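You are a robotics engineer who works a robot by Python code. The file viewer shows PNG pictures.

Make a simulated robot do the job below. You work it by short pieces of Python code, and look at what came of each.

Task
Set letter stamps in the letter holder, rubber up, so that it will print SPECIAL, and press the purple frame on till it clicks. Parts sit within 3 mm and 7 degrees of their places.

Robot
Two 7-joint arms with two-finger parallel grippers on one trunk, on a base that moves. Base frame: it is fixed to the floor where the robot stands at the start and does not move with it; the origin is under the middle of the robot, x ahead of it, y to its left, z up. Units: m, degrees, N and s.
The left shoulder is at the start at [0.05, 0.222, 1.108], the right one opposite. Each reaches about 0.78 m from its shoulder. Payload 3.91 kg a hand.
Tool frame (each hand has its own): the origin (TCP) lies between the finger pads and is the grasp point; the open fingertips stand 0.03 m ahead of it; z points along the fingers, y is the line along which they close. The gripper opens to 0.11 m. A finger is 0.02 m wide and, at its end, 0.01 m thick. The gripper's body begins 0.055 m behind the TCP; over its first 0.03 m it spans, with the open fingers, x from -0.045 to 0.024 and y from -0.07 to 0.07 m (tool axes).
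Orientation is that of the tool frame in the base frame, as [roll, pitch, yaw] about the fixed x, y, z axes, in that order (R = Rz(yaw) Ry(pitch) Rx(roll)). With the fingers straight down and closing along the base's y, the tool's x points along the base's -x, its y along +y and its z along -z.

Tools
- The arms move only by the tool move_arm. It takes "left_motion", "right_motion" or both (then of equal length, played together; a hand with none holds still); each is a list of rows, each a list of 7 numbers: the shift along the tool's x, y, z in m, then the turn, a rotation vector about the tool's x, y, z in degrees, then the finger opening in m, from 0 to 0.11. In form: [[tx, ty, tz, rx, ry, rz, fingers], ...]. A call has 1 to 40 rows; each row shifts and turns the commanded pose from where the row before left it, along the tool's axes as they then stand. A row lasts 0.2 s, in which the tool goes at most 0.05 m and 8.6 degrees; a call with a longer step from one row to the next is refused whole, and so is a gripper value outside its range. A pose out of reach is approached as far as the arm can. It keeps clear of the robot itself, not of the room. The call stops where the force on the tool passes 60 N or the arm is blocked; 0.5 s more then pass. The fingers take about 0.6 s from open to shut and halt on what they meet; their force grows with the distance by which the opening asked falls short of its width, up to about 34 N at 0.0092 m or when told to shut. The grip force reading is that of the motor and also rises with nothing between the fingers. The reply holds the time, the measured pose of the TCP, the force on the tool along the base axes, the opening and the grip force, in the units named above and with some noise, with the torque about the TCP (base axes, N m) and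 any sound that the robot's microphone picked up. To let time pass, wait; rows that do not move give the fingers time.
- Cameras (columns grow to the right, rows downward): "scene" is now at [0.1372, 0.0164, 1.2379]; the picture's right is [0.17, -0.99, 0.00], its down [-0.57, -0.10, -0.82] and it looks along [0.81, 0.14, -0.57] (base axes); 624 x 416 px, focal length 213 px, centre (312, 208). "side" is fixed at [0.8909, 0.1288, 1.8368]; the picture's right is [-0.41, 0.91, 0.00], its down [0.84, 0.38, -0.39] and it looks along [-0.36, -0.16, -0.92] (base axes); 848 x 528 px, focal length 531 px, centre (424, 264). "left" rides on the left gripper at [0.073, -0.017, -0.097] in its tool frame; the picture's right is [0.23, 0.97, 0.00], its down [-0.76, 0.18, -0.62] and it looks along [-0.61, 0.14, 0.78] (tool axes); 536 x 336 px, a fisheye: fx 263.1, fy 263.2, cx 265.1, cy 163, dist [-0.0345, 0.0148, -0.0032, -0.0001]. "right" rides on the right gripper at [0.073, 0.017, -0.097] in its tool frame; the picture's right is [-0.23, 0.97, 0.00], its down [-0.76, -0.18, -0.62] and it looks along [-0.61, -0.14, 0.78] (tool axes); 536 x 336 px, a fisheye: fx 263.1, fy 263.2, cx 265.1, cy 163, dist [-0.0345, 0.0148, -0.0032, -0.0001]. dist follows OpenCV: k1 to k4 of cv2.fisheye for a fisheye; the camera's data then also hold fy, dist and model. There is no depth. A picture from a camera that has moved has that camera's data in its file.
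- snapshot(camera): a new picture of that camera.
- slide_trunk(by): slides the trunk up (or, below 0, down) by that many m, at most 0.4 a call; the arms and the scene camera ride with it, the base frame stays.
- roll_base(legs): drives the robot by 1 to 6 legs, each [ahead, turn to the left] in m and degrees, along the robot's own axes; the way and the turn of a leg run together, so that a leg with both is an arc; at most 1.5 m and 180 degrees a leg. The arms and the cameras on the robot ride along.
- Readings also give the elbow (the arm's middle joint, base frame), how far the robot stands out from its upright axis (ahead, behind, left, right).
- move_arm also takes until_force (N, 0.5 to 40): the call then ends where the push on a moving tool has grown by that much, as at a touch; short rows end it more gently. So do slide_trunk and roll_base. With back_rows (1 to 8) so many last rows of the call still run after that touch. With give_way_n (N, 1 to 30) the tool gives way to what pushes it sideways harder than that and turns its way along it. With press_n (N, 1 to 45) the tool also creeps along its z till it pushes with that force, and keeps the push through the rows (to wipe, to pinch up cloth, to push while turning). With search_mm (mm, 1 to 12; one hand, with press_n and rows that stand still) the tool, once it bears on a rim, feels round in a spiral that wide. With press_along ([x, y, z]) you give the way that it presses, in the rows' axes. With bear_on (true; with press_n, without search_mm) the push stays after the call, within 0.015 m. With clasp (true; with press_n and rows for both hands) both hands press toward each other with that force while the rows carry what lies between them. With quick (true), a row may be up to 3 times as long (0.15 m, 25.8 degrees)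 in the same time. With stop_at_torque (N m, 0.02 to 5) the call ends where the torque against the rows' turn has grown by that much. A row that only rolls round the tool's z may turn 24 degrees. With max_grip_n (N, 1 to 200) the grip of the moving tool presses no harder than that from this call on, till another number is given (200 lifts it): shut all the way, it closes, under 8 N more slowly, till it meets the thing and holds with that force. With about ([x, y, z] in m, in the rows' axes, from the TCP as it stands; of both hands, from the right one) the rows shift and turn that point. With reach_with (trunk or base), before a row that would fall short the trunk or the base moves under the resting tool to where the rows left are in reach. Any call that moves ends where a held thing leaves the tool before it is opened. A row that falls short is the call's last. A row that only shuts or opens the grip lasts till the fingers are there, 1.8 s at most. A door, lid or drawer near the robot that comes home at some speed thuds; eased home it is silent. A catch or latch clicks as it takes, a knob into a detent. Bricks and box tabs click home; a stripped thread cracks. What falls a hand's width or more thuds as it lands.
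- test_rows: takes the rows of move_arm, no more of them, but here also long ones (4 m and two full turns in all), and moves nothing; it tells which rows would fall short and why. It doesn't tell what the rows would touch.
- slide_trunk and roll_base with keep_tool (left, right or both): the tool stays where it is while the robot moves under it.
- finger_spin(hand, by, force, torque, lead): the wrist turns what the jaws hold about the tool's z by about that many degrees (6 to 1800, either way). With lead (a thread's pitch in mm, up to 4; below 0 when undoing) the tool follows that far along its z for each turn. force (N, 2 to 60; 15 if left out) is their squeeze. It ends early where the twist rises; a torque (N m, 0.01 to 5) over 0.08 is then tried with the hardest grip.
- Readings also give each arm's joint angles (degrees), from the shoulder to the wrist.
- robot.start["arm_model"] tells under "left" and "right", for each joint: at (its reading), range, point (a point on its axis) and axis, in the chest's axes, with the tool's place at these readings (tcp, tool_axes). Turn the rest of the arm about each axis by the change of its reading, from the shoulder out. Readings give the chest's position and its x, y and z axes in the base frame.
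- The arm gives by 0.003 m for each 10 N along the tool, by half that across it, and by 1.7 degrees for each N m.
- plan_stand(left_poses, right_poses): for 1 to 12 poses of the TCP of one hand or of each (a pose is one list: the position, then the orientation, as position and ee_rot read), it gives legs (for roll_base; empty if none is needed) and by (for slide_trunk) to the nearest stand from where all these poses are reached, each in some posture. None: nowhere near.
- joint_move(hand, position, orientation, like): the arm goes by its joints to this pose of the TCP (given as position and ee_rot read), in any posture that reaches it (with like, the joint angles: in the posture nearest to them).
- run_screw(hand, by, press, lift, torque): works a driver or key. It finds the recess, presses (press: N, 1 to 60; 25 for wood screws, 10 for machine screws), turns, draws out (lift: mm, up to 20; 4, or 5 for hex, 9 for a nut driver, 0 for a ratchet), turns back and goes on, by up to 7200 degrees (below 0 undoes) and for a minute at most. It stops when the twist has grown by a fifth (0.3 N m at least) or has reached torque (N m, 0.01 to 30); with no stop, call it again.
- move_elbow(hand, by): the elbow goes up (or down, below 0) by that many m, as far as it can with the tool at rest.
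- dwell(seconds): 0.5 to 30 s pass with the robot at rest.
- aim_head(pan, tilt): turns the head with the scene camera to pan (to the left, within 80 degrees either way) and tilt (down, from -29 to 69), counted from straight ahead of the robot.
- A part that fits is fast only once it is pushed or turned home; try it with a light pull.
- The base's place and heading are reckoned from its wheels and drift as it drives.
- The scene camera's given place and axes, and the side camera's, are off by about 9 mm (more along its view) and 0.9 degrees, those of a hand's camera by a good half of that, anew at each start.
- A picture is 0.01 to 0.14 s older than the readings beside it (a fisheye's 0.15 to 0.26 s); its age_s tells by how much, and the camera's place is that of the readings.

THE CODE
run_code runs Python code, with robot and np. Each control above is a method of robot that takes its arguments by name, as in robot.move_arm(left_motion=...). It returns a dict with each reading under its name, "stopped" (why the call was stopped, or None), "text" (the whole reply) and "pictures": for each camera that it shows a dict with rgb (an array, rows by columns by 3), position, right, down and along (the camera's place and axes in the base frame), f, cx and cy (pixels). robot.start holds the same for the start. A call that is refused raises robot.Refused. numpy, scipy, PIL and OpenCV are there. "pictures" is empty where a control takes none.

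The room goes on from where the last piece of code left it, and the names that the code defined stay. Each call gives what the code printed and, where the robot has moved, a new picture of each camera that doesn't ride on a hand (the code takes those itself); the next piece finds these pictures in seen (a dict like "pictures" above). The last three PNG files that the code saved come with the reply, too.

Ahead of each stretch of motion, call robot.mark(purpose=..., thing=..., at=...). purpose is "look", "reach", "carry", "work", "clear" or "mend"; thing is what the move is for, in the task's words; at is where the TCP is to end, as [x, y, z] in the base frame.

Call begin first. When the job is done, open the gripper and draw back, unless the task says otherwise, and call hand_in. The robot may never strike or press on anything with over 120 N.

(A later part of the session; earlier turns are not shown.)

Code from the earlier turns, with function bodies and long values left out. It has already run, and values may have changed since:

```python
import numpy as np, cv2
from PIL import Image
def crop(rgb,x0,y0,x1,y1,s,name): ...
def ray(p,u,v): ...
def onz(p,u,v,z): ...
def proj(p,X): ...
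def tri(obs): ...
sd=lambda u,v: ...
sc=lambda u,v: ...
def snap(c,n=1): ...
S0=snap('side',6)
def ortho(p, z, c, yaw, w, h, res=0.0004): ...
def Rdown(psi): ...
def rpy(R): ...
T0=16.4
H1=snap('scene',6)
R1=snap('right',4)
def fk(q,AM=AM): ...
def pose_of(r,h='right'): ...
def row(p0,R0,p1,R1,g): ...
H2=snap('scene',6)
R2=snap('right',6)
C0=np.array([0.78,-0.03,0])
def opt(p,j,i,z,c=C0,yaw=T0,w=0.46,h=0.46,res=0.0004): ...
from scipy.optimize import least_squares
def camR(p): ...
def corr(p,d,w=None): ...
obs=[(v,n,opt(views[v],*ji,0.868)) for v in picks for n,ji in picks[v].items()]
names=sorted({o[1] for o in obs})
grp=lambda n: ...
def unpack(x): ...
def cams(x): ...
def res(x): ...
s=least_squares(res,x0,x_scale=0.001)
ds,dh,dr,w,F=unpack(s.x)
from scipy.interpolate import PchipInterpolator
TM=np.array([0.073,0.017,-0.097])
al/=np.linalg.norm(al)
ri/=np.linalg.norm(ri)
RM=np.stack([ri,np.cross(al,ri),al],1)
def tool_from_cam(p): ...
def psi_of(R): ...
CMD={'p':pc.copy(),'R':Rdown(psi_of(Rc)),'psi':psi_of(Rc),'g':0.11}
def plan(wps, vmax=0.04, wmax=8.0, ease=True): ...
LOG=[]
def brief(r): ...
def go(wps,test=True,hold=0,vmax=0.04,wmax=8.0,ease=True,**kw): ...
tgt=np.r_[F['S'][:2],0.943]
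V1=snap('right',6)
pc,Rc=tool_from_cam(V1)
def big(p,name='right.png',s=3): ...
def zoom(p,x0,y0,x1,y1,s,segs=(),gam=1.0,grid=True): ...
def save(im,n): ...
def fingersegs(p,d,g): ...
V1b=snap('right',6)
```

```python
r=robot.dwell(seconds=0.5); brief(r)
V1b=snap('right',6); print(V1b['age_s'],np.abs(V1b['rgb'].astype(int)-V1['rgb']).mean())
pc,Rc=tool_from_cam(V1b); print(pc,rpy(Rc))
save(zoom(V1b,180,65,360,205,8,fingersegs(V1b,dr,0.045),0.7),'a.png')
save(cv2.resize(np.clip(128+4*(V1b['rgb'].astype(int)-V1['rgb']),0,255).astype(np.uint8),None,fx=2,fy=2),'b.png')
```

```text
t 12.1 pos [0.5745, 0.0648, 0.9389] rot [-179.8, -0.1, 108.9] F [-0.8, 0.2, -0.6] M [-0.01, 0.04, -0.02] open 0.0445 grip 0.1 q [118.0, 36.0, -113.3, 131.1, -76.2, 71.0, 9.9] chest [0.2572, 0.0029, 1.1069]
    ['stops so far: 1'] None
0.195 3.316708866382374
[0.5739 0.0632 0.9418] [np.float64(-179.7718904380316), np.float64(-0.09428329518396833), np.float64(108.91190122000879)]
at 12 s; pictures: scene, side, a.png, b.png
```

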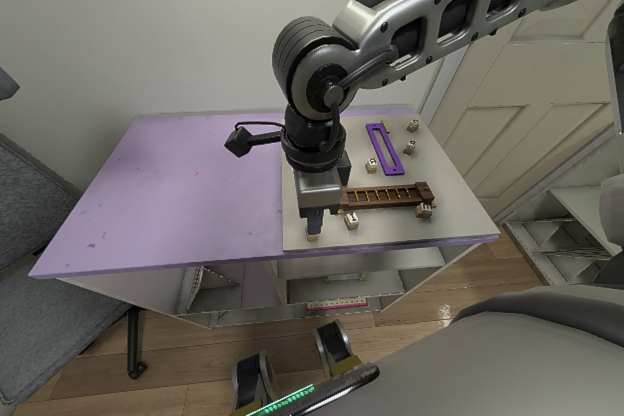

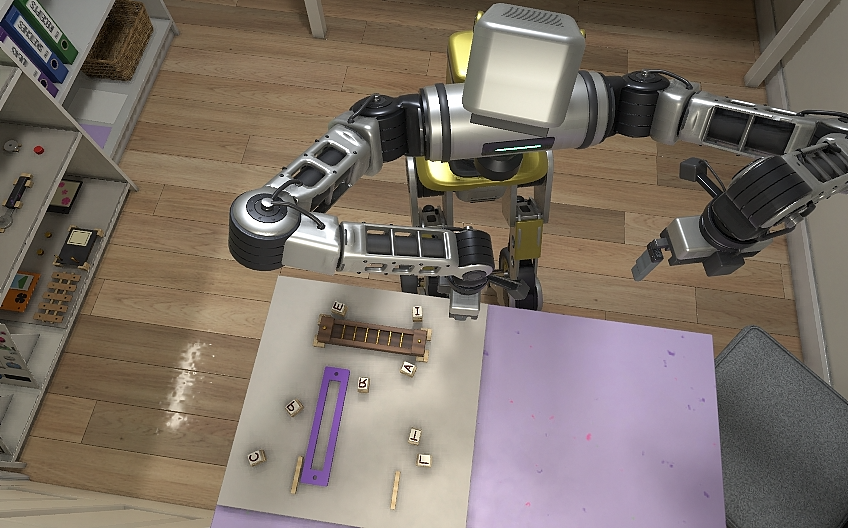

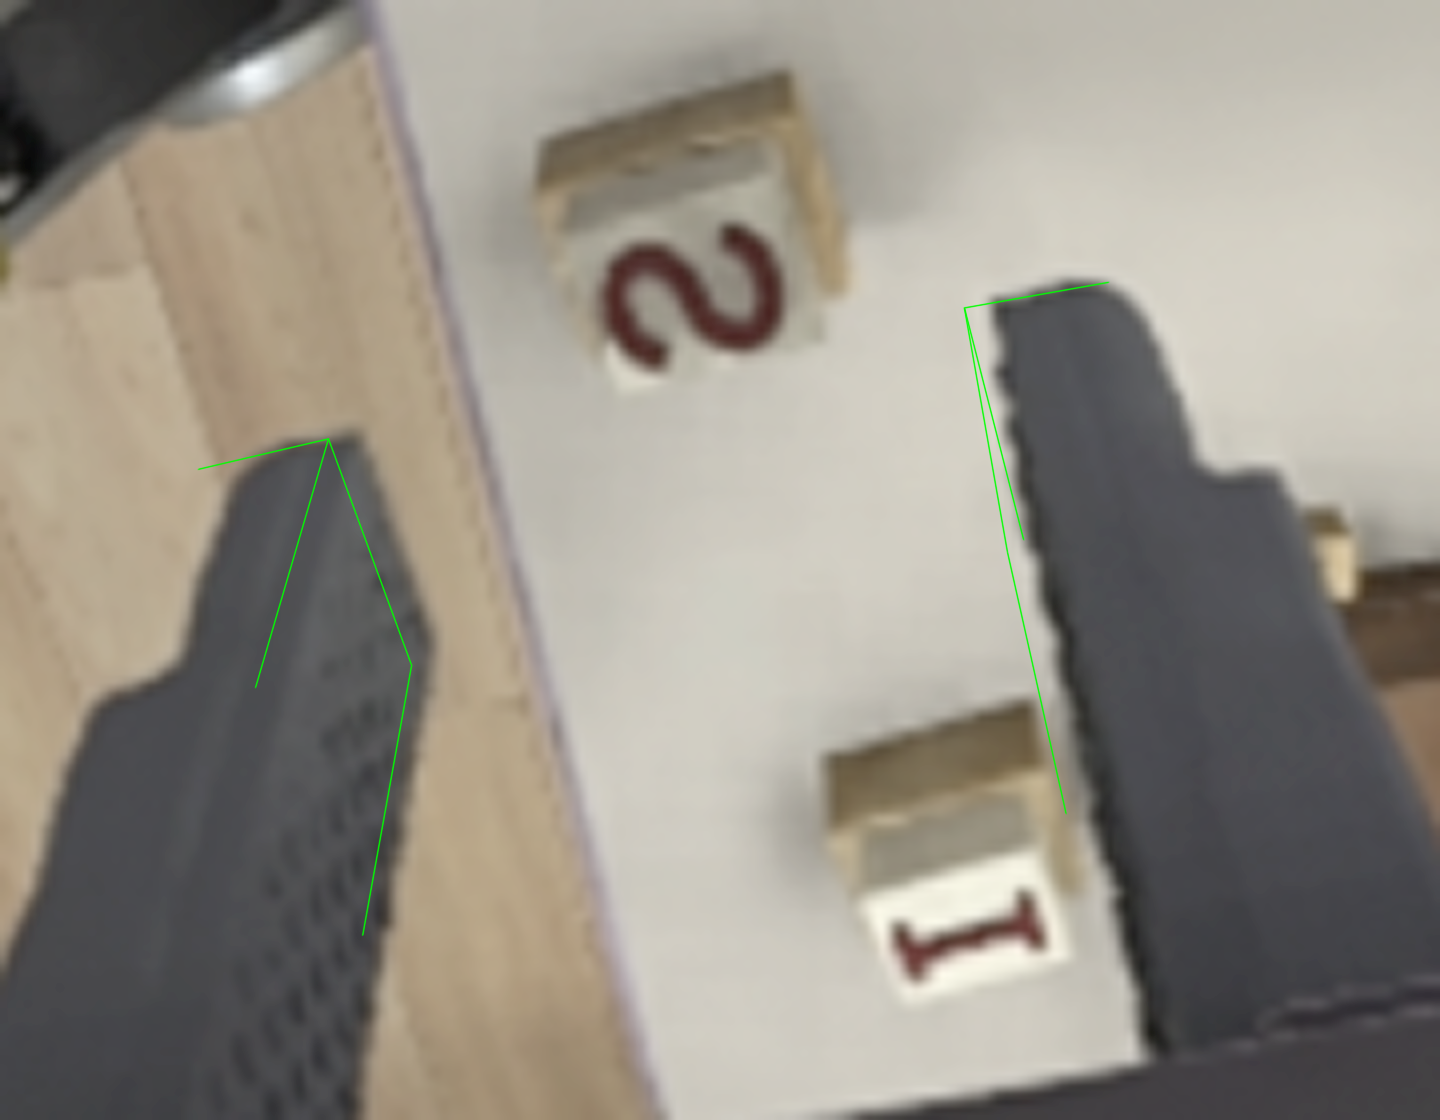

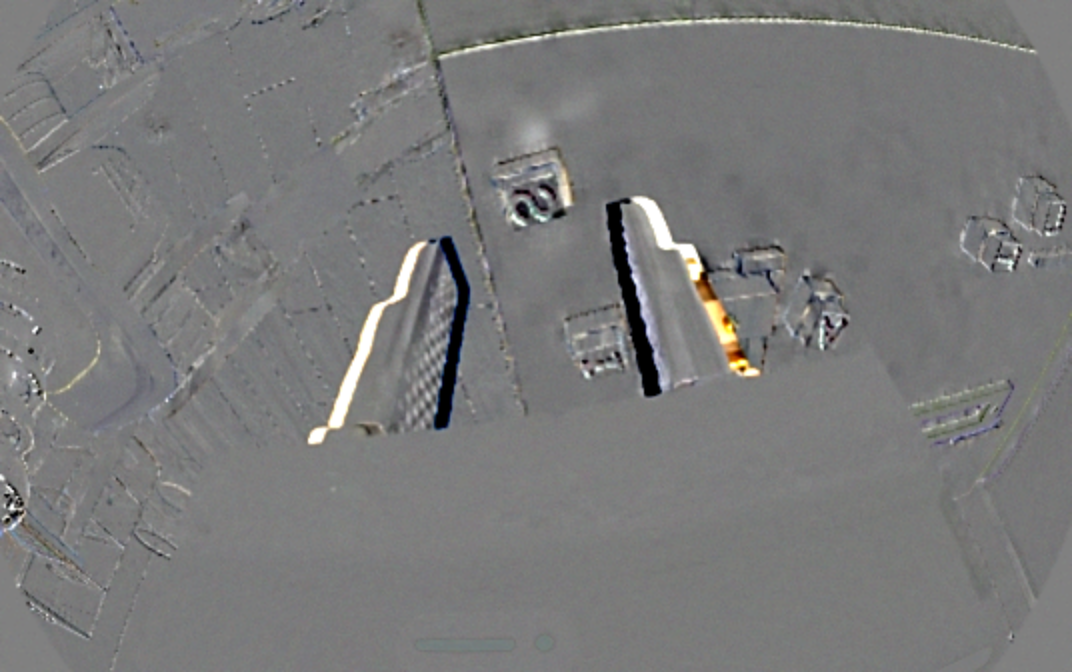

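```python
import time
zp=lambda x0,y0,s:(lambda u,v:np.array([x0+(u+.5)/s-.5,y0+(v+.5)/s-.5]))
z1=zp(180,65,8); z2=zp(140,80,5)
V1c=corr(V1,dr)
ob2=obs+[('V1',n,opt(V1c,*ji,0.873)+[0,-0.4]) for n,ji in dict(S=(214,1002),I=(413,961),A=(417,688),T=(348,401),L=(294,308),hole2=(674,259),bcFL=(70,1054)).items()]
fing=[(0.0445,1,-1,z1(360,432)),(0.0445,-1,-1,z1(433,640)),(0.0445,1,1,z1(992,299)),(0.11,1,-1,z2(179,257)),(0.11,-1,-1,z2(235,375)),(0.11,1,1,z2(1098,67)),(0.11,-1,1,z2(1106,212))]
def toolcam(d):
    p=dict(V1b);p['position']=TM.copy();p['right'],p['down'],p['along']=RM.T;return corr(p,d)
def res2(x):
    ds,dh,dr,w,F=unpack(x);cs=cams(x);e=x[-9:]
    cs['V1']=corr(corr(V1b,dr),e[3:9])
    r=[(proj(cs[v],F[n])[0]-uv)/(0.6 if v=='V1' else 0.4) for v,n,uv in ob2]
    tc=toolcam(dr)
    r+=[(proj(tc,[sx*(0.01+e[0]),sy*(g/2+e[1]),0.03+e[2]])[0]-uv)/0.5 for g,sx,sy,uv in fing]
    r+=[ds/np.array([.007,.007,.012,.012,.012,.012]),dh/np.array([.006,.006,.009,.01,.01,.01]),dr/np.array([.003,.003,.005,.006,.006,.006]),w/np.array([.002,.002,.005]),e/np.array([.001,.0005,.001,.0005,.0005,.0005,.001,.001,.001])]
    return np.concatenate(r)
s2=least_squares(res2,np.r_[s.x,np.zeros(9)],x_scale=0.001)
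ds,dh,dr,w,F=unpack(s2.x);print(ds,dh,dr,w,s2.x[-9:],np.sqrt(np.mean(s2.fun**2)))
sig=np.sqrt(np.diag(np.linalg.inv(s2.jac.T@s2.jac)));print(sig[12:18],sig[21:29])
for n in names:print(n,F[n])
d=F['pinL']-F['pinR'];print(np.linalg.norm(d),np.degrees(np.arctan2(d[1],d[0]))-90)
print(s2.fun[2*len(obs):2*len(ob2)+14])
c=corr(V1b,dr); zb=F['bcFL'][2]
for nm,pts in (('S',[(542,143),(792,71)]),('I',[(822,757),(1032,701)])):
    a,b=[onz(c,*z1(*q),zb) for q in pts];print(nm,a,b,np.linalg.norm(a-b),np.degrees(np.arctan2(*(b-a)[1::-1])))
for z in (0.866,0.868,0.870,0.872):
    Q=[onz(c,*z1(*q),z) for q in [(861,896),(1036,848),(1070,958),(908,1004)]];print(z,np.mean(Q,0),[round(np.linalg.norm(Q[i]-Q[i-1]),4) for i in range(4)])
for z in (0.854,0.856,0.858,0.860):
    Q=[onz(c,*z1(*q),z) for q in [(535,191),(800,118),(851,291)]];print(z,(Q[0]+Q[2])/2,Q[0],[round(np.linalg.norm(Q[i]-Q[i-1]),4) for i in (1,2)])
```

```text
[-0.0034  0.002   0.0067  0.0031  0.0065  0.004 ] [ 0.0078 -0.0058  0.0059 -0.0033  0.013  -0.0086] [-0.0007  0.002  -0.0044  0.0025 -0.002  -0.002 ] [-0.0002 -0.002  -0.0012] [-0.0005  0.0005  0.0003 -0.0001  0.      0.0001 -0.     -0.0004  0.0007] 0.5648002898793687
[0.0004 0.0007 0.0011 0.002  0.0024 0.002 ] [0.0017 0.0018 0.0019 0.0019 0.0009 0.0008 0.0018 0.0016]
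A [0.7146 0.0195 0.8781]
C [ 0.9571 -0.1558  0.8781]
E [ 0.663  -0.1493  0.8781]
I [ 0.6104 -0.0096  0.8781]
L [0.8453 0.1083 0.8781]
P [ 0.8588 -0.1396  0.8781]
R [ 0.7718 -0.0436  0.8781]
S [0.573  0.0618 0.8781]
T [0.8164 0.0774 0.8781]
bcBL [0.9361 0.2181 0.8511]
bcBR [ 1.0483 -0.1807  0.8511]
bcFL [0.5333 0.1063 0.8511]
bcFR [ 0.6463 -0.2955  0.8511]
hole1 [ 0.7742 -0.0983  0.8587]
hole2 [ 0.9452 -0.0499  0.8587]
pinL [0.6614 0.0184 0.8787]
pinR [ 0.7095 -0.1531  0.8787]
0.1781148860862186 15.651172303928817
[-0.2879 -0.2339 -0.8526  0.4531 -0.3305  0.0951  0.1     0.4016 -0.1678  0.301  -0.4228 -0.0152  1.1205 -0.6912  0.2877 -0.1611  0.9394  0.5347
 -0.5862  0.8528 -0.9077 -0.8287 -0.231   0.2637  0.3884  0.1201 -0.0729 -0.9987]
S [0.5582 0.0647 0.8511] [0.5813 0.0746 0.8511] 0.02516826506863886 23.222795091109237
I [ 0.5953 -0.0068  0.8511] [0.6181 0.0037 0.8511] 0.02511874028780917 24.90962314188168
0.866 [ 0.6133 -0.0182  0.866 ] [np.float64(0.0182), np.float64(0.0205), np.float64(0.0178), np.float64(0.02)]
0.868 [ 0.6128 -0.0164  0.868 ] [np.float64(0.018), np.float64(0.0203), np.float64(0.0176), np.float64(0.0198)]
0.87 [ 0.6123 -0.0147  0.87  ] [np.float64(0.0178), np.float64(0.02), np.float64(0.0174), np.float64(0.0195)]
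0.872 [ 0.6117 -0.0129  0.872 ] [np.float64(0.0176), np.float64(0.0198), np.float64(0.0172), np.float64(0.0193)]
0.854 [0.5739 0.0569 0.854 ] [0.558  0.0607 0.854 ] [np.float64(0.0265), np.float64(0.0191)]
0.856 [0.5738 0.0578 0.856 ] [0.5581 0.0615 0.856 ] [np.float64(0.0262), np.float64(0.0189)]
0.858 [0.5737 0.0586 0.858 ] [0.5582 0.0623 0.858 ] [np.float64(0.0259), np.float64(0.0187)]
0.86 [0.5736 0.0595 0.86  ] [0.5582 0.0631 0.86  ] [np.float64(0.0256), np.float64(0.0185)]
at 12 s; pictures: none, as the robot has not moved
```

```python
src=r'''
import numpy as np, cv2
from scipy.ndimage import map_coordinates, gaussian_filter
def frame2(x,y,z,psi):
    a=np.radians(psi); return np.array([x,y,z],float),np.array([[np.cos(a),-np.sin(a),0],[np.sin(a),np.cos(a),0],[0,0,1]])
def box_edges(lo,hi,which='tbv'):
    E=[];x=[lo[0],hi[0]];y=[lo[1],hi[1]];z=[lo[2],hi[2]]
    ring=[(0,0),(1,0),(1,1),(0,1)]
    for k in range(4):
        (i,j),(i2,j2)=ring[k],ring[(k+1)%4]
        if 't' in which:E.append(([x[i],y[j],z[1]],[x[i2],y[j2],z[1]]))
        if 'b' in which:E.append(([x[i],y[j],z[0]],[x[i2],y[j2],z[0]]))
        if 'v' in which:E.append(([x[i],y[j],z[0]],[x[i],y[j],z[1]]))
    return E
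def hidden(o,X,boxes,eps=0.0003):
    h=np.zeros(len(X),bool)
    for (c,R,lo,hi) in boxes:
        ol=(o-c)@R; D=(X-c)@R-ol; D=np.where(np.abs(D)<1e-12,1e-12,D)
        t1=(np.array(lo)+eps-ol)/D;t2=(np.array(hi)-eps-ol)/D
        tn=np.minimum(t1,t2).max(1);tf=np.maximum(t1,t2).min(1)
        h|=(tn<tf)&(tn<1)&(tf>0)
    return h
'''
exec(src)
PR=dict(zb=0.851,db=0.025,wb=0.019,hb=0.014,dw=0.019,ww=0.017,hw=0.025,hl=0.027)
SG=dict(zb=0.003,db=.002,wb=.002,hb=.003,dw=.002,ww=.002,hw=.003,hl=.002)
up0=dict(S=23,I=25,E=96,A=-94,P=-24,C=136,L=106,R=20,T=12)
for n in up0:
    PR.update({n+'x':F[n][0],n+'y':F[n][1],n+'a':float(up0[n])});SG.update({n+'x':.004,n+'y':.004,n+'a':10.})
for i in range(6): PR['m%d'%i]=dr[i]
def stamp_geo(Q,c,R):
    b1=([-Q['db']/2,-Q['wb']/2,0],[Q['db']/2,Q['wb']/2,Q['hb']]);b2=([-Q['dw']/2,-Q['ww']/2,Q['hb']-.001],[Q['dw']/2,Q['ww']/2,Q['hw']])
    E=np.array(box_edges(*b1)+box_edges([b2[0][0],b2[0][1],Q['hb']],b2[1]))
    return c+E@R.T,[(c,R,*b1),(c,R,*b2)]
def stamp_pose(Q,n): return frame2(Q[n+'x'],Q[n+'y'],Q['zb'],Q[n+'a'])
def finger_boxes(pc,Rc,g):
    o=[]
    for sg in(-1,1):
        for t,z0,z1_ in((.0125,-.06,.0315),(.021,-.06,.004)):
            ys=sorted([sg*(g/2-.0005),sg*(g/2+t)]);o.append((pc,Rc,[-.0115,ys[0],z0],[.0115,ys[1],z1_]))
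    return o
GM=np.zeros((336,536),np.uint8);cv2.fillPoly(GM,[np.array([(60,336),(85,272),(102,223),(265,205),(438,171),(468,228),(512,336)])],1)
yy,xx=np.mgrid[:336,:536];GM[np.hypot(xx-265,yy-163)>285]=1
def draw_edges(c,E,boxes,col=(0,255,0),hand=True):
    segs=[]
    for a,b in E:
        t=np.linspace(0,1,25)[:,None];X=a+(b-a)*t;h=hidden(c['position'],X,boxes);uv=proj(c,X)
        run=[]
        for k in range(25):
            if not h[k]:run.append(uv[k])
            if h[k] or k==24:
                if len(run)>2:segs.append((np.array(run),col))
                run=[]
    return segs
def find_edges(c,E,boxes,rad=2.0,hand=True,seglen=14,minsep=2.2,thr=4.0):
    im=c['rgb'].astype(np.float32);H,W=im.shape[:2];out=[]
    vis=[]
    for k,(a,b) in enumerate(E):
        ln=np.linalg.norm(np.diff(proj(c,np.array([a,b])),axis=0));m=int(np.clip(ln,4,400))
        t=(np.arange(m)+.5)/m;X=a+(b-a)*t[:,None];uv=proj(c,X);d=proj(c,X+(b-a)*1e-3)-uv;d/=np.linalg.norm(d,axis=1)[:,None]+1e-12
        ok=~hidden(c['position'],X,boxes)&(uv[:,0]>4)&(uv[:,0]<W-5)&(uv[:,1]>4)&(uv[:,1]<H-5)&((X-c['position'])@c['along']>0)
        if hand: ok&=GM[np.clip(uv[:,1],0,H-1).astype(int),np.clip(uv[:,0],0,W-1).astype(int)]==0
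        vis.append((t,uv,np.stack([-d[:,1],d[:,0]],1),ok))
    from scipy.spatial import cKDTree
    for k,(t,uv,nn,ok) in enumerate(vis):
        oth=[v[1][v[3]] for j,v in enumerate(vis) if j!=k]
        oth=np.vstack(oth) if oth else np.zeros((0,2))
        ok=ok.copy()
        if len(oth): ok&=cKDTree(oth).query(uv)[0]>minsep
        idx=np.nonzero(ok)[0]
        if len(idx)<4: continue
        for ch in np.array_split(idx,max(1,int(round(len(idx)/seglen)))):
            ss=np.arange(-rad-1,rad+1.01,0.1)
            Pp=uv[ch][:,None,:]+nn[ch][:,None,:]*ss[None,:,None]
            pr=np.stack([map_coordinates(im[...,q],[Pp[...,1],Pp[...,0]],order=1).mean(0) for q in range(3)],1)
            g=np.linalg.norm(pr[10:]-pr[:-10],axis=1)/np.sqrt(3);g=gaussian_filter(g,3,mode='nearest');s_=ss[5:-5]
            pk=[i for i in range(1,len(g)-1) if g[i]>=g[i-1] and g[i]>g[i+1] and g[i]>thr]
            if not pk: continue
            i=max(pk,key=lambda i:g[i]*np.exp(-.5*(s_[i]/(rad*.7))**2))
            mid=ch[len(ch)//2]
            out.append((k,t[mid],uv[mid]+nn[mid]*s_[i],nn[mid],min(1,g[i]/15)*min(1,len(ch)/8)**.5))
    return out
def mount(Q): return np.array([Q['m%d'%i] for i in range(6)])
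def fit(Q,free,sig,items,extra=None,rads=(3,2,1.5,1.5),verbose=True):
    # items: list of (camfn(Q), geofn(Q)->(E,boxes), occluders fn, hand)
    Q=dict(Q);Q0=dict(Q);sc_=np.array([sig[k] for k in free])
    for rad in rads:
        M=[]
        for cf,gf,of,hand in items:
            E,B=gf(Q);m=find_edges(cf(Q),E,B+of(Q),rad,hand)
            M.append([np.array(z) for z in zip(*m)] if m else None)
        def rs(x,split=False):
            q=dict(Q);q.update(zip(free,np.array([Q0[k] for k in free])+x*sc_));r=[]
            for (cf,gf,of,hand),m in zip(items,M):
                if m is None: r.append(np.zeros(0));continue
                E,_=gf(q);k,t,uv,nn,wt=m;X=E[k,0]+(E[k,1]-E[k,0])*t[:,None]
                e=((proj(cf(q),X)-uv)*nn).sum(1)
                if split:r.append(e)
                else:
                    e=e*wt/0.3;r.append(np.sign(e)*np.sqrt(4*np.log1p(e*e/4)))
            if split:return r
            return np.concatenate(r+[x]+([extra(q)] if extra else []))
        so=least_squares(rs,(np.array([Q[k]-Q0[k] for k in free]))/sc_,diff_step=None)
        Q.update(zip(free,np.array([Q0[k] for k in free])+so.x*sc_))
    sd_=np.sqrt(np.diag(np.linalg.inv(so.jac.T@so.jac)))*sc_
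    if verbose:
        print(' '.join('%s=%.4f(%.4f)'%(k,Q[k],e) for k,e in zip(free,sd_)))
        print('edges',[(len(e),round(float(np.median(np.abs(e))),2)) for e in rs(so.x,True) if len(e)])
    return Q
V1b['g']=0.0445
def hcam(V): return lambda Q:corr(V,mount(Q))
def focc(V): return lambda Q:finger_boxes(*tool_from_cam(V),V['g'])
def sgeo(n): return lambda Q:stamp_geo(Q,*stamp_pose(Q,n))
free=['db','wb','hb','dw','ww','hw']+[n+k for n in 'SIATL' for k in 'xya']
Q1=fit(PR,free,SG,[(hcam(V1b),sgeo(n),focc(V1b),True) for n in 'SIATL'])
def overlay(V,Q,geos,box,s,cam=None,gam=0.8):
    c=cam or corr(V,mount(Q));segs=[];B=[];EE=[]
    for gf in geos:
        E,b=gf(Q);B+=b;EE.append(E)
    if 'g' in V:B+=finger_boxes(*tool_from_cam(V),V['g'])
    for E in EE:segs+=draw_edges(c,E,B)
    return zoom(V,*box,s,segs,gam)
save(overlay(V1b,Q1,[sgeo(n) for n in 'SIATL'],(230,65,330,200),9),'a.png')
save(overlay(V1b,Q1,[sgeo(n) for n in 'SIATL'],(380,75,536,185),9),'b.png')
```

```text
db=0.0252(0.0004) wb=0.0178(0.0005) hb=0.0140(0.0006) dw=0.0179(0.0004) ww=0.0158(0.0003) hw=0.0247(0.0003) Sx=0.5729(0.0036) Sy=0.0620(0.0017) Sa=25.2507(1.4333) Ix=0.6105(0.0005) Iy=-0.0093(0.0004) Ia=26.0672(2.6207) Ax=0.7138(0.0003) Ay=0.0194(0.0002) Aa=-94.2780(2.9153) Tx=0.8159(0.0005) Ty=0.0783(0.0003) Ta=11.8840(2.6215) Lx=0.8434(0.0006) Ly=0.1095(0.0004) La=107.7051(6.1944)
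edges [(6, 0.15), (6, 0.14), (11, 0.09), (9, 0.15), (5, 0.07)]
at 12 s; pictures: a.png, b.png
```

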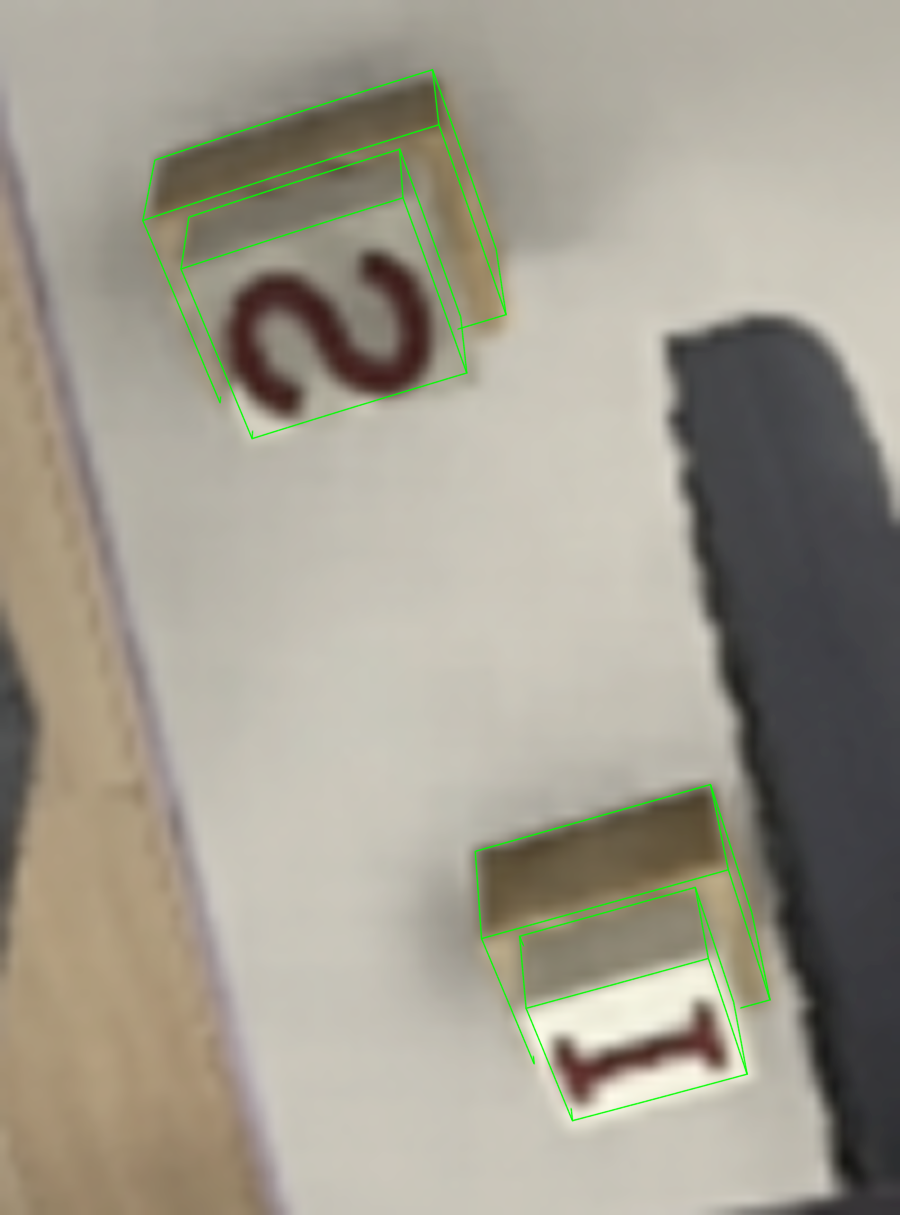

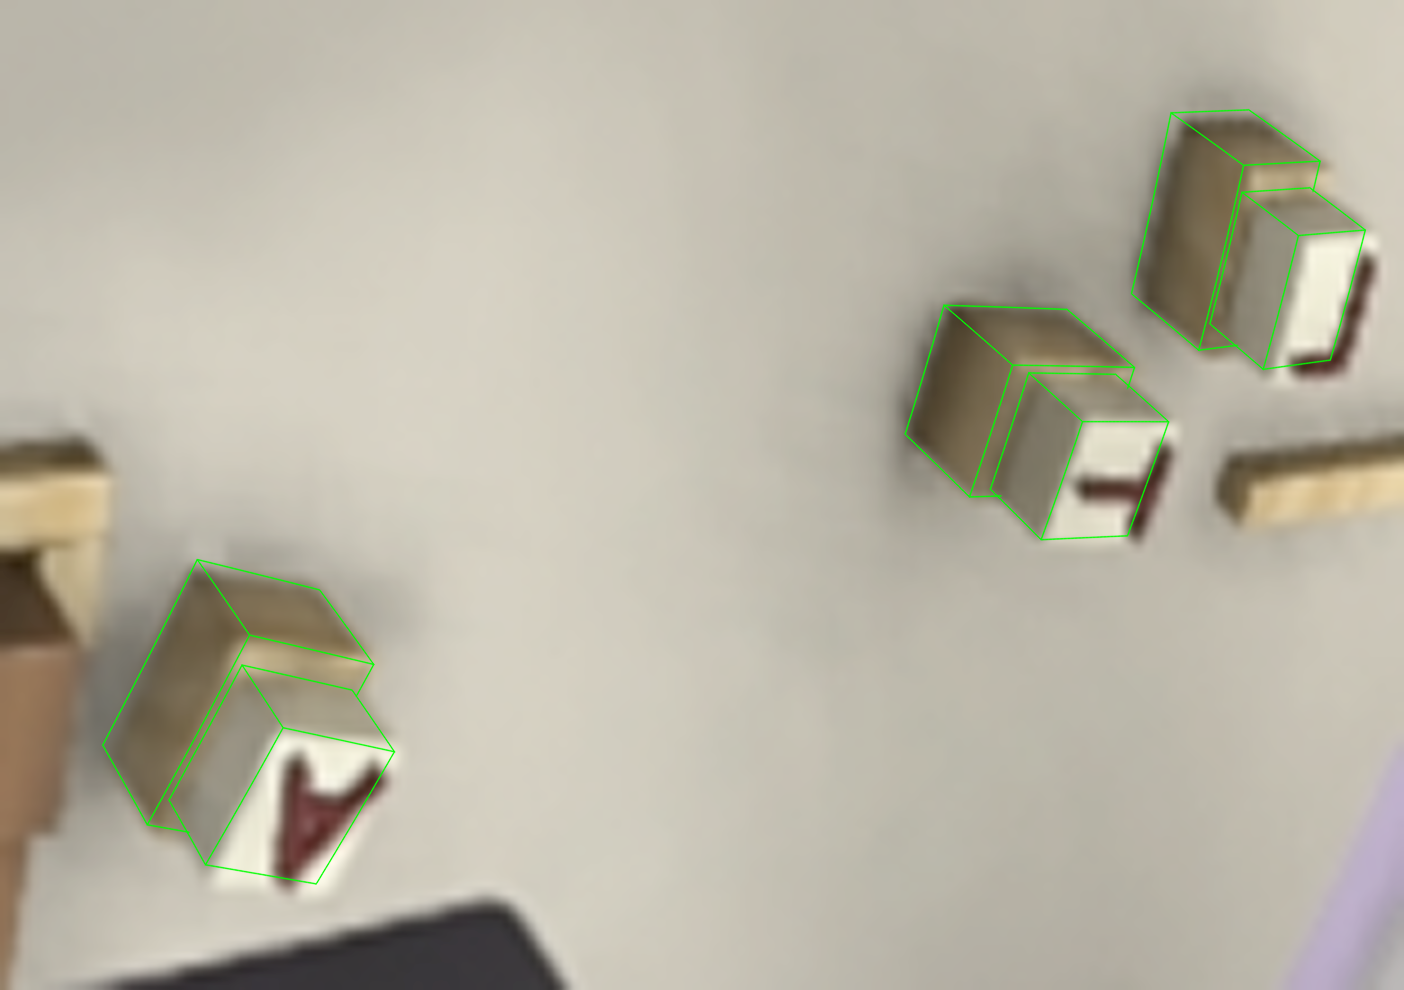

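```python
src2=r'''
def pixrays(c,box,ss):
    x0,y0,x1,y1=box
    u=x0+(np.arange((x1-x0)*ss)+.5)/ss-.5;v=y0+(np.arange((y1-y0)*ss)+.5)/ss-.5
    uu,vv=np.meshgrid(u,v)
    if c.get('model')=='fisheye':
        x=(uu-c['cx'])/c['f'];y=(vv-c['cy'])/c['fy'];td=np.hypot(x,y)+1e-12;th=td.copy();k=c['dist']
        for _ in range(12): th=td/(1+k[0]*th**2+k[1]*th**4+k[2]*th**6+k[3]*th**8)
        D=np.stack([x/td*np.sin(th),y/td*np.sin(th),np.cos(th)],-1)
    else: D=np.stack([(uu-c['cx'])/c['f'],(vv-c['cy'])/c['f'],np.ones_like(uu)],-1)
    return D.astype(np.float32)
_G=np.array([[i,j,k] for i in (0,.25,.5,.75,1) for j in (0,.25,.5,.75,1) for k in (0,1)])
def render(c,D,box,ss,boxes):
    H,W=D.shape[:2];ID=np.zeros((H,W),np.int32);T=np.full((H,W),np.inf,np.float32);Rc=np.stack([c['right'],c['down'],c['along']],1)
    for b,bx in enumerate(boxes):
        ce,R,lo,hi=bx[:4]
        lo=np.array(lo);hi=np.array(hi);uv=proj(c,ce+(lo+(hi-lo)*_G)@R.T)
        j0,i0=np.maximum(((uv.min(0)-box[:2]-1)*ss).astype(int),0);j1,i1=((uv.max(0)-box[:2]+2.5)*ss).astype(int)
        if j1<=j0 or i1<=i0 or j0>=W or i0>=H: continue
        d=D[i0:i1,j0:j1];M=(R.T@Rc).astype(np.float32);o=((c['position']-ce)@R)
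        tn=[];tf=[];sg=[]
        for a in range(3):
            da=d[...,0]*M[a,0]+d[...,1]*M[a,1]+d[...,2]*M[a,2];inv=1/np.where(da==0,np.float32(1e-9),da)
            t1=np.float32(lo[a]-o[a])*inv;t2=np.float32(hi[a]-o[a])*inv
            tn.append(np.minimum(t1,t2));tf.append(np.maximum(t1,t2));sg.append(int(o[a]>hi[a]))
        tN=np.maximum(np.maximum(tn[0],tn[1]),tn[2]);tF=np.minimum(np.minimum(tf[0],tf[1]),tf[2])
        hit=(tN<tF)&(tN>0)&(tN<T[i0:i1,j0:j1])
        gid=bx[4] if len(bx)>4 else b
        f=np.where(tN==tn[2],4+sg[2],np.where(tN==tn[1],2+sg[1],sg[0]))+1+6*gid
        T[i0:i1,j0:j1][hit]=tN[hit];ID[i0:i1,j0:j1][hit]=f[hit]
    return ID
def hp(A,s=2.5): return A-cv2.GaussianBlur(A,(0,0),s).reshape(A.shape)
class Item:
    def __init__(s,V,camfn,boxfn,Q,box=None,occ=None,letters=None,pad=6,ss=4,blur=0.75,wt=1.0,hand=True,hs=2.5):
        s.V=V;s.cf=camfn;s.bf=boxfn;s.ss=ss;s.blur=blur;s.wt=wt;s.hs=hs;c=camfn(Q);B=boxfn(Q);H,W=V['rgb'].shape[:2]
        if box is None:
            uv=np.vstack([proj(c,b[0]+(np.array(b[2])+(np.array(b[3])-b[2])*_G)@b[1].T) for b in B])
            box=(max(int(uv[:,0].min())-pad,0),max(int(uv[:,1].min())-pad,0),min(int(uv[:,0].max())+pad+1,W),min(int(uv[:,1].max())+pad+1,H))
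        s.box=np.array(box);x0,y0,x1,y1=box;s.D=pixrays(c,box,ss);s.im=V['rgb'][y0:y1,x0:x1].astype(np.float32)
        bad=np.zeros((y1-y0,x1-x0),bool)
        dn=lambda m:cv2.resize(m.astype(np.float32),(x1-x0,y1-y0),interpolation=cv2.INTER_AREA)
        if hand: bad|=GM[y0:y1,x0:x1]>0
        if occ:
            I_=render(c,s.D,s.box,ss,[b[:4]+(0,) for b in B]+[b[:4]+(1,) for b in occ]);bad|=cv2.dilate((dn(I_>6)>0.1).astype(np.uint8),np.ones((3,3),np.uint8))>0
        if letters:
            top=dn(render(c,s.D,s.box,ss,letters)>0)>0
            im=s.im;red=(im[...,0]-im[...,1]>0.22*im[...,0])&(im[...,1]-im[...,2]<0.12*im[...,0]+3)
            bad|=cv2.dilate((top&red).astype(np.uint8),np.array([[0,1,1,1,0],[1]*5,[1]*5,[1]*5,[0,1,1,1,0]],np.uint8))>0
        near=cv2.dilate((dn(render(c,s.D,s.box,ss,B)>0)>0).astype(np.uint8),np.ones((2*pad-1,2*pad-1),np.uint8))>0
        s.m=(~bad&near).astype(np.float32);s.mb=cv2.GaussianBlur(s.m,(0,0),hs)+1e-6;s.sel=s.m.ravel()>0
        s.y=s.filt(s.im);s.w=np.ones(len(s.y));s.dn=dn
    def filt(s,A):
        B=cv2.GaussianBlur(A*s.m[...,None],(0,0),s.hs).reshape(A.shape)/s.mb[...,None]
        return (A-B).reshape(-1,A.shape[2])[s.sel]
    def cover(s,Q):
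        ID=render(s.cf(Q),s.D,s.box,s.ss,s.bf(Q));ids=[i for i in np.nonzero(np.bincount(ID.ravel())>s.ss**2)[0] if i>0]
        A=np.stack([cv2.GaussianBlur(s.dn(ID==i),(0,0),s.blur) for i in ids],-1) if ids else np.zeros(s.m.shape+(1,),np.float32)
        return ids,A
    def resid(s,Q,rew=False):
        ids,A=s.cover(Q);A=s.filt(A).astype(float)
        for _ in range(3 if rew else 1):
            Aw=A*s.w[:,None];co=np.linalg.solve(Aw.T@Aw+1e-2*np.eye(A.shape[1]),Aw.T@(s.y*s.w[:,None]));e=s.y-A@co
            if rew: s.w=1/np.sqrt(1+(e**2).mean(1)/8**2)
        s.e=e;return (e*s.w[:,None]).ravel()*s.wt/12
def rfit(Q,free,sig,items,extra=None,iters=10,Q0=None,verbose=True,deps=None):
    Q=dict(Q);Q0=dict(Q0 or Q);sc_=np.array([sig[k] for k in free])
    stp=lambda k:(0.6 if k.endswith('a') else 0.001 if (k[-1] in '345' and k[0] in 'mv') else 0.00015)
    class Tr(dict):
        def __getitem__(s,k): s.used.add(k);return dict.__getitem__(s,k)
    used=[]
    for it in items:
        t=Tr(Q);t.used=set();it.cf(t);it.bf(t);used.append(t.used)
    pri=lambda q:np.r_[np.array([q[k]-Q0[k] for k in free])/sc_,extra(q) if extra else []]
    for n_ in range(iters):
        Hh=np.zeros((len(free),)*2);g=np.zeros(len(free));c0=0
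        for fn,us in [(lambda q,it=it:it.resid(q),u) for it,u in zip(items,used)]+[(pri,set(free))]:
            if fn is not pri: fn.__defaults__[0].resid(Q,True)
            r=fn(Q);c0+=r@r;ix=[i for i,k in enumerate(free) if k in us];J=[]
            if not ix: continue
            for i in ix:
                k=free[i];h=stp(k);a=dict(Q);a[k]+=h;b=dict(Q);b[k]-=h;J.append((fn(a)-fn(b))/(2*h)*sc_[i])
            J=np.array(J);Hh[np.ix_(ix,ix)]+=J@J.T;g[ix]+=J@r
        dx=-np.linalg.solve(Hh,g);best=(c0,Q)
        for al_ in (1,2.2,0.4):
            q=dict(Q);q.update({k:Q[k]+al_*d*s_ for k,d,s_ in zip(free,dx,sc_)})
            c1=sum(float(np.sum(it.resid(q)**2)) for it in items)+float(np.sum(pri(q)**2))
            if c1<best[0]:best=(c1,q)
            elif al_==2.2 and best[1] is not Q: break
        Q=best[1]
        if c0-best[0]<0.02: break
    sd_=np.sqrt(np.diag(np.linalg.inv(Hh)))*sc_
    for it in items: it.resid(Q)
    if verbose:
        print(' '.join('%s=%.4f(%.4f)'%(k,Q[k],e) for k,e in zip(free,sd_)))
        print('iters',n_+1,'rms',[round(float(np.sqrt(np.mean(it.e**2))),1) for it in items],'of',[round(float(np.sqrt(np.mean(it.y**2))),1) for it in items])
    return Q
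'''
exec(src2)
def letterbox(Q,c,R): return [(c,R,[-.0095,-.0085,Q['hw']-.001],[.0095,.0085,Q['hl']+.001])]
def sitem(V,n,Q,cf=None,**k):
    hand=V.get('model')=='fisheye'
    return Item(V,cf or hcam(V),lambda q:stamp_geo(q,*stamp_pose(q,n))[1],Q,occ=focc(V)(Q) if hand else None,letters=letterbox(Q,*stamp_pose(Q,n)),hand=hand,**k)
t0=time.time()
its=[sitem(V1b,n,Q1) for n in 'SIATL']
Q2=rfit(Q1,free,SG,its,Q0=PR,iters=15);print(time.time()-t0)
for bl in (0.5,0.65,0.8,1.0):
    for it in its: it.blur=bl
    print(bl,[round(float(np.sum(it.resid(Q2)**2))) for it in its])
save(overlay(V1b,Q2,[sgeo(n) for n in 'SIATL'],(230,65,330,200),9),'a.png')
save(overlay(V1b,Q2,[sgeo(n) for n in 'SIATL'],(380,75,536,185),9),'b.png')
```

```text
db=0.0254(0.0001) wb=0.0180(0.0001) hb=0.0139(0.0001) dw=0.0193(0.0001) ww=0.0167(0.0000) hw=0.0255(0.0000) Sx=0.5732(0.0001) Sy=0.0619(0.0000) Sa=24.0854(0.2253) Ix=0.6105(0.0000) Iy=-0.0089(0.0000) Ia=26.6660(0.1895) Ax=0.7142(0.0001) Ay=0.0191(0.0000) Aa=-88.8520(0.3223) Tx=0.8158(0.0001) Ty=0.0784(0.0000) Ta=11.1628(0.2510) Lx=0.8450(0.0001) Ly=0.1092(0.0000) La=107.8601(0.4509)
iters 8 rms [5.3, 5.1, 5.9, 10.8, 8.9] of [9.1, 15.8, 13.2, 15.9, 15.6]
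3.8639349937438965
0.5 [509, 516, 487, 476, 475]
0.65 [462, 358, 433, 435, 435]
0.8 [457, 339, 449, 453, 454]
1.0 [479, 424, 522, 520, 524]
at 12 s; pictures: a.png, b.png
```

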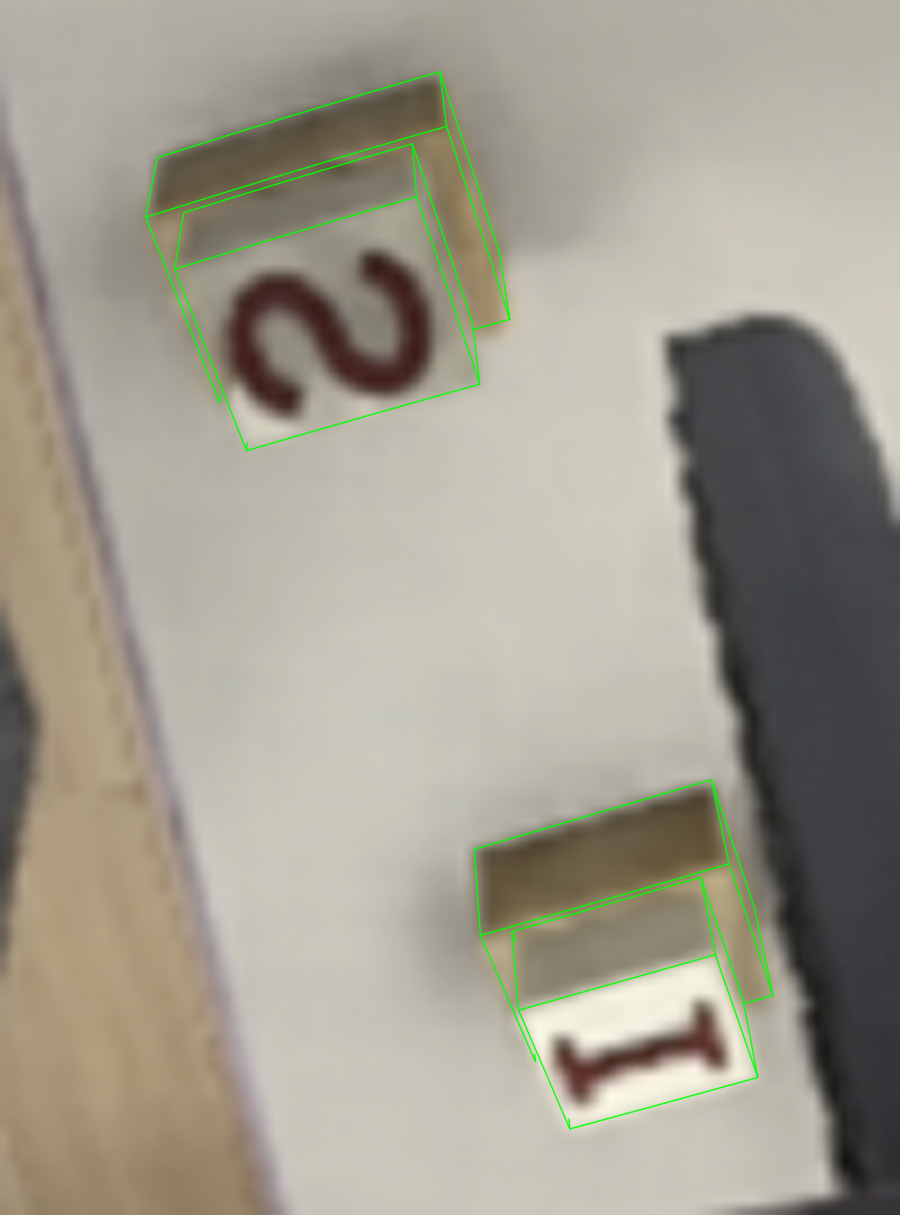

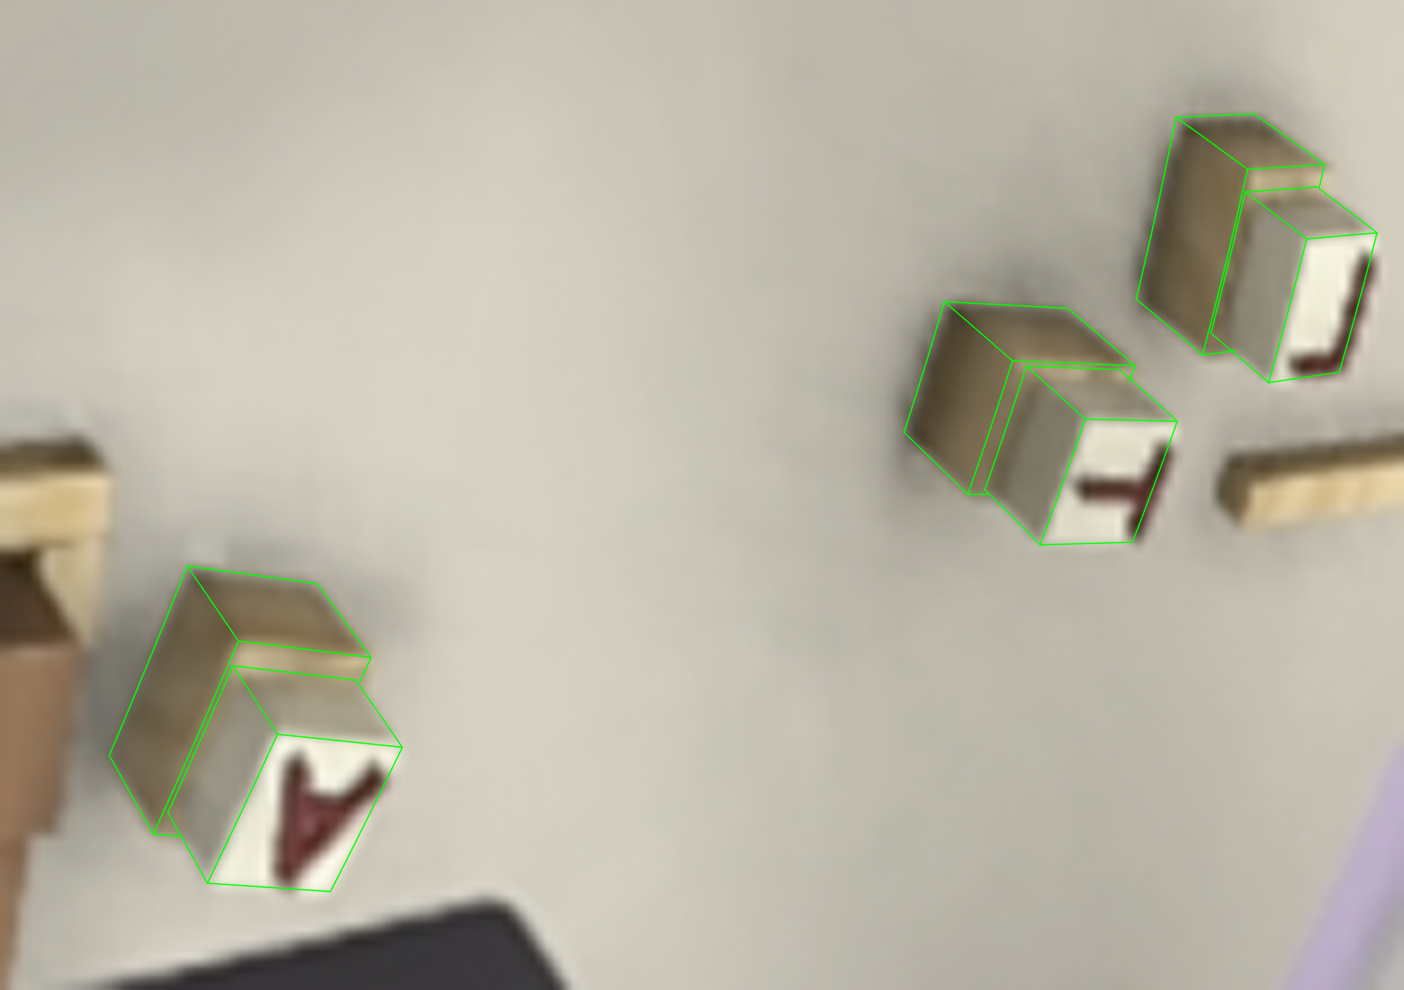

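```python
hc=(F['pinL']+F['pinR'])/2
HP=dict(Hx=hc[0],Hy=hc[1],Ha=15.65,Lh=0.198,Wh=0.047,Li=0.150,Wi=0.027,hf=0.006,hr=0.015,he=0.021,hd=0.014,pit=0.0215,td=0.002,pp=0.178,hp=0.028,rp=0.002)
HS=dict(Hx=.003,Hy=.003,Ha=1.,Lh=.004,Wh=.003,Li=.004,Wi=.003,hf=.004,hr=.004,he=.004,hd=.004,pit=.001,td=.001,pp=.002,hp=.003,rp=.0005)
PR.update(HP);SG.update(HS);Q2.update(HP)
def holder_boxes(Q):
    c,R=frame2(Q['Hx'],Q['Hy'],Q['zb'],Q['Ha']);L,W,l,w=Q['Lh']/2,Q['Wh']/2,Q['Li']/2,Q['Wi']/2
    B=[([-w,-l,0],[w,l,Q['hf']]),([-W,-l,0],[-w,l,Q['hr']]),([w,-l,0],[W,l,Q['hr']]),([-W,-L,0],[W,-l,Q['he']]),([-W,l,0],[W,L,Q['he']])]
    for k in range(6):
        y=(k-2.5)*Q['pit'];B.append(([-w,y-Q['td']/2,Q['hf']],[w,y+Q['td']/2,Q['hd']]))
    for sg in(-1,1):
        y=sg*Q['pp']/2;r_=Q['rp'];B.append(([-r_,y-r_,Q['he']],[r_,y+r_,Q['hp']]))
    return [(c,R,lo,hi) for lo,hi in B]
def geo_of(bf):
    def g(Q):
        B=bf(Q);return np.vstack([b[0]+np.array(box_edges(b[2],b[3]))@b[1].T for b in B]),[b[:4] for b in B]
    return g
hgeo=geo_of(holder_boxes)
R2['g']=R1['g']=0.11
def vpar(Q,tag,sp=0.0005,sr=0.001,init=None):
    for i in range(6):
        k='v%s%d'%(tag,i);Q[k]=0. if init is None else init[i];PR[k]=Q[k];SG[k]=sp if i<3 else sr
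    return ['v%s%d'%(tag,i) for i in range(6)]
vget=lambda Q,tag:np.array([Q['v%s%d'%(tag,i)] for i in range(6)])
Sc=corr(S0,ds);Hc=corr(H2,dh);R1c=corr(R1,dr,w);H1c=corr(H1,dh,w)
allst=lambda Q,ns:[b for n in ns for b in stamp_geo(Q,*stamp_pose(Q,n))[1]+letterbox(Q,*stamp_pose(Q,n))]
oc_=allst(Q2,'SIEARPCTL')
its=[Item(S0,lambda q:Sc,holder_boxes,Q2,occ=oc_,hand=False,blur=0.5,pad=3),Item(R2,hcam(R2),holder_boxes,Q2,occ=oc_,pad=3),Item(R1,lambda q:R1c,holder_boxes,Q2,occ=oc_,pad=3),Item(H2,lambda q:Hc,holder_boxes,Q2,occ=oc_,hand=False,blur=0.6,pad=3),Item(V1b,hcam(V1b),holder_boxes,Q2,box=(340,110,400,195),occ=oc_+focc(V1b)(Q2),pad=3)]
Q3=rfit(Q2,list(HP),SG,its,Q0=PR,iters=15)
a=overlay(S0,Q3,[hgeo],(305,305,440,370),9,cam=Sc);b=overlay(R2,Q3,[hgeo],(130,35,265,95),9);c=overlay(H2,Q3,[hgeo],(315,170,450,220),9,cam=Hc)
save(np.vstack([a,b,c]),'a.png');save(overlay(V1b,Q3,[hgeo],(330,110,420,195),9),'b.png')
```

```text
Hx=0.6853(0.0000) Hy=-0.0677(0.0000) Ha=15.5458(0.0128) Lh=0.1992(0.0000) Wh=0.0460(0.0000) Li=0.1522(0.0001) Wi=0.0275(0.0000) hf=0.0071(0.0001) hr=0.0156(0.0000) he=0.0223(0.0000) hd=0.0147(0.0000) pit=0.0220(0.0000) td=0.0019(0.0000) pp=0.1780(0.0001) hp=0.0279(0.0001) rp=0.0021(0.0001)
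iters 7 rms [19.1, 7.9, 8.3, 11.1, 15.8] of [30.4, 16.5, 20.7, 21.7, 17.3]
at 12 s; pictures: a.png, b.png
```

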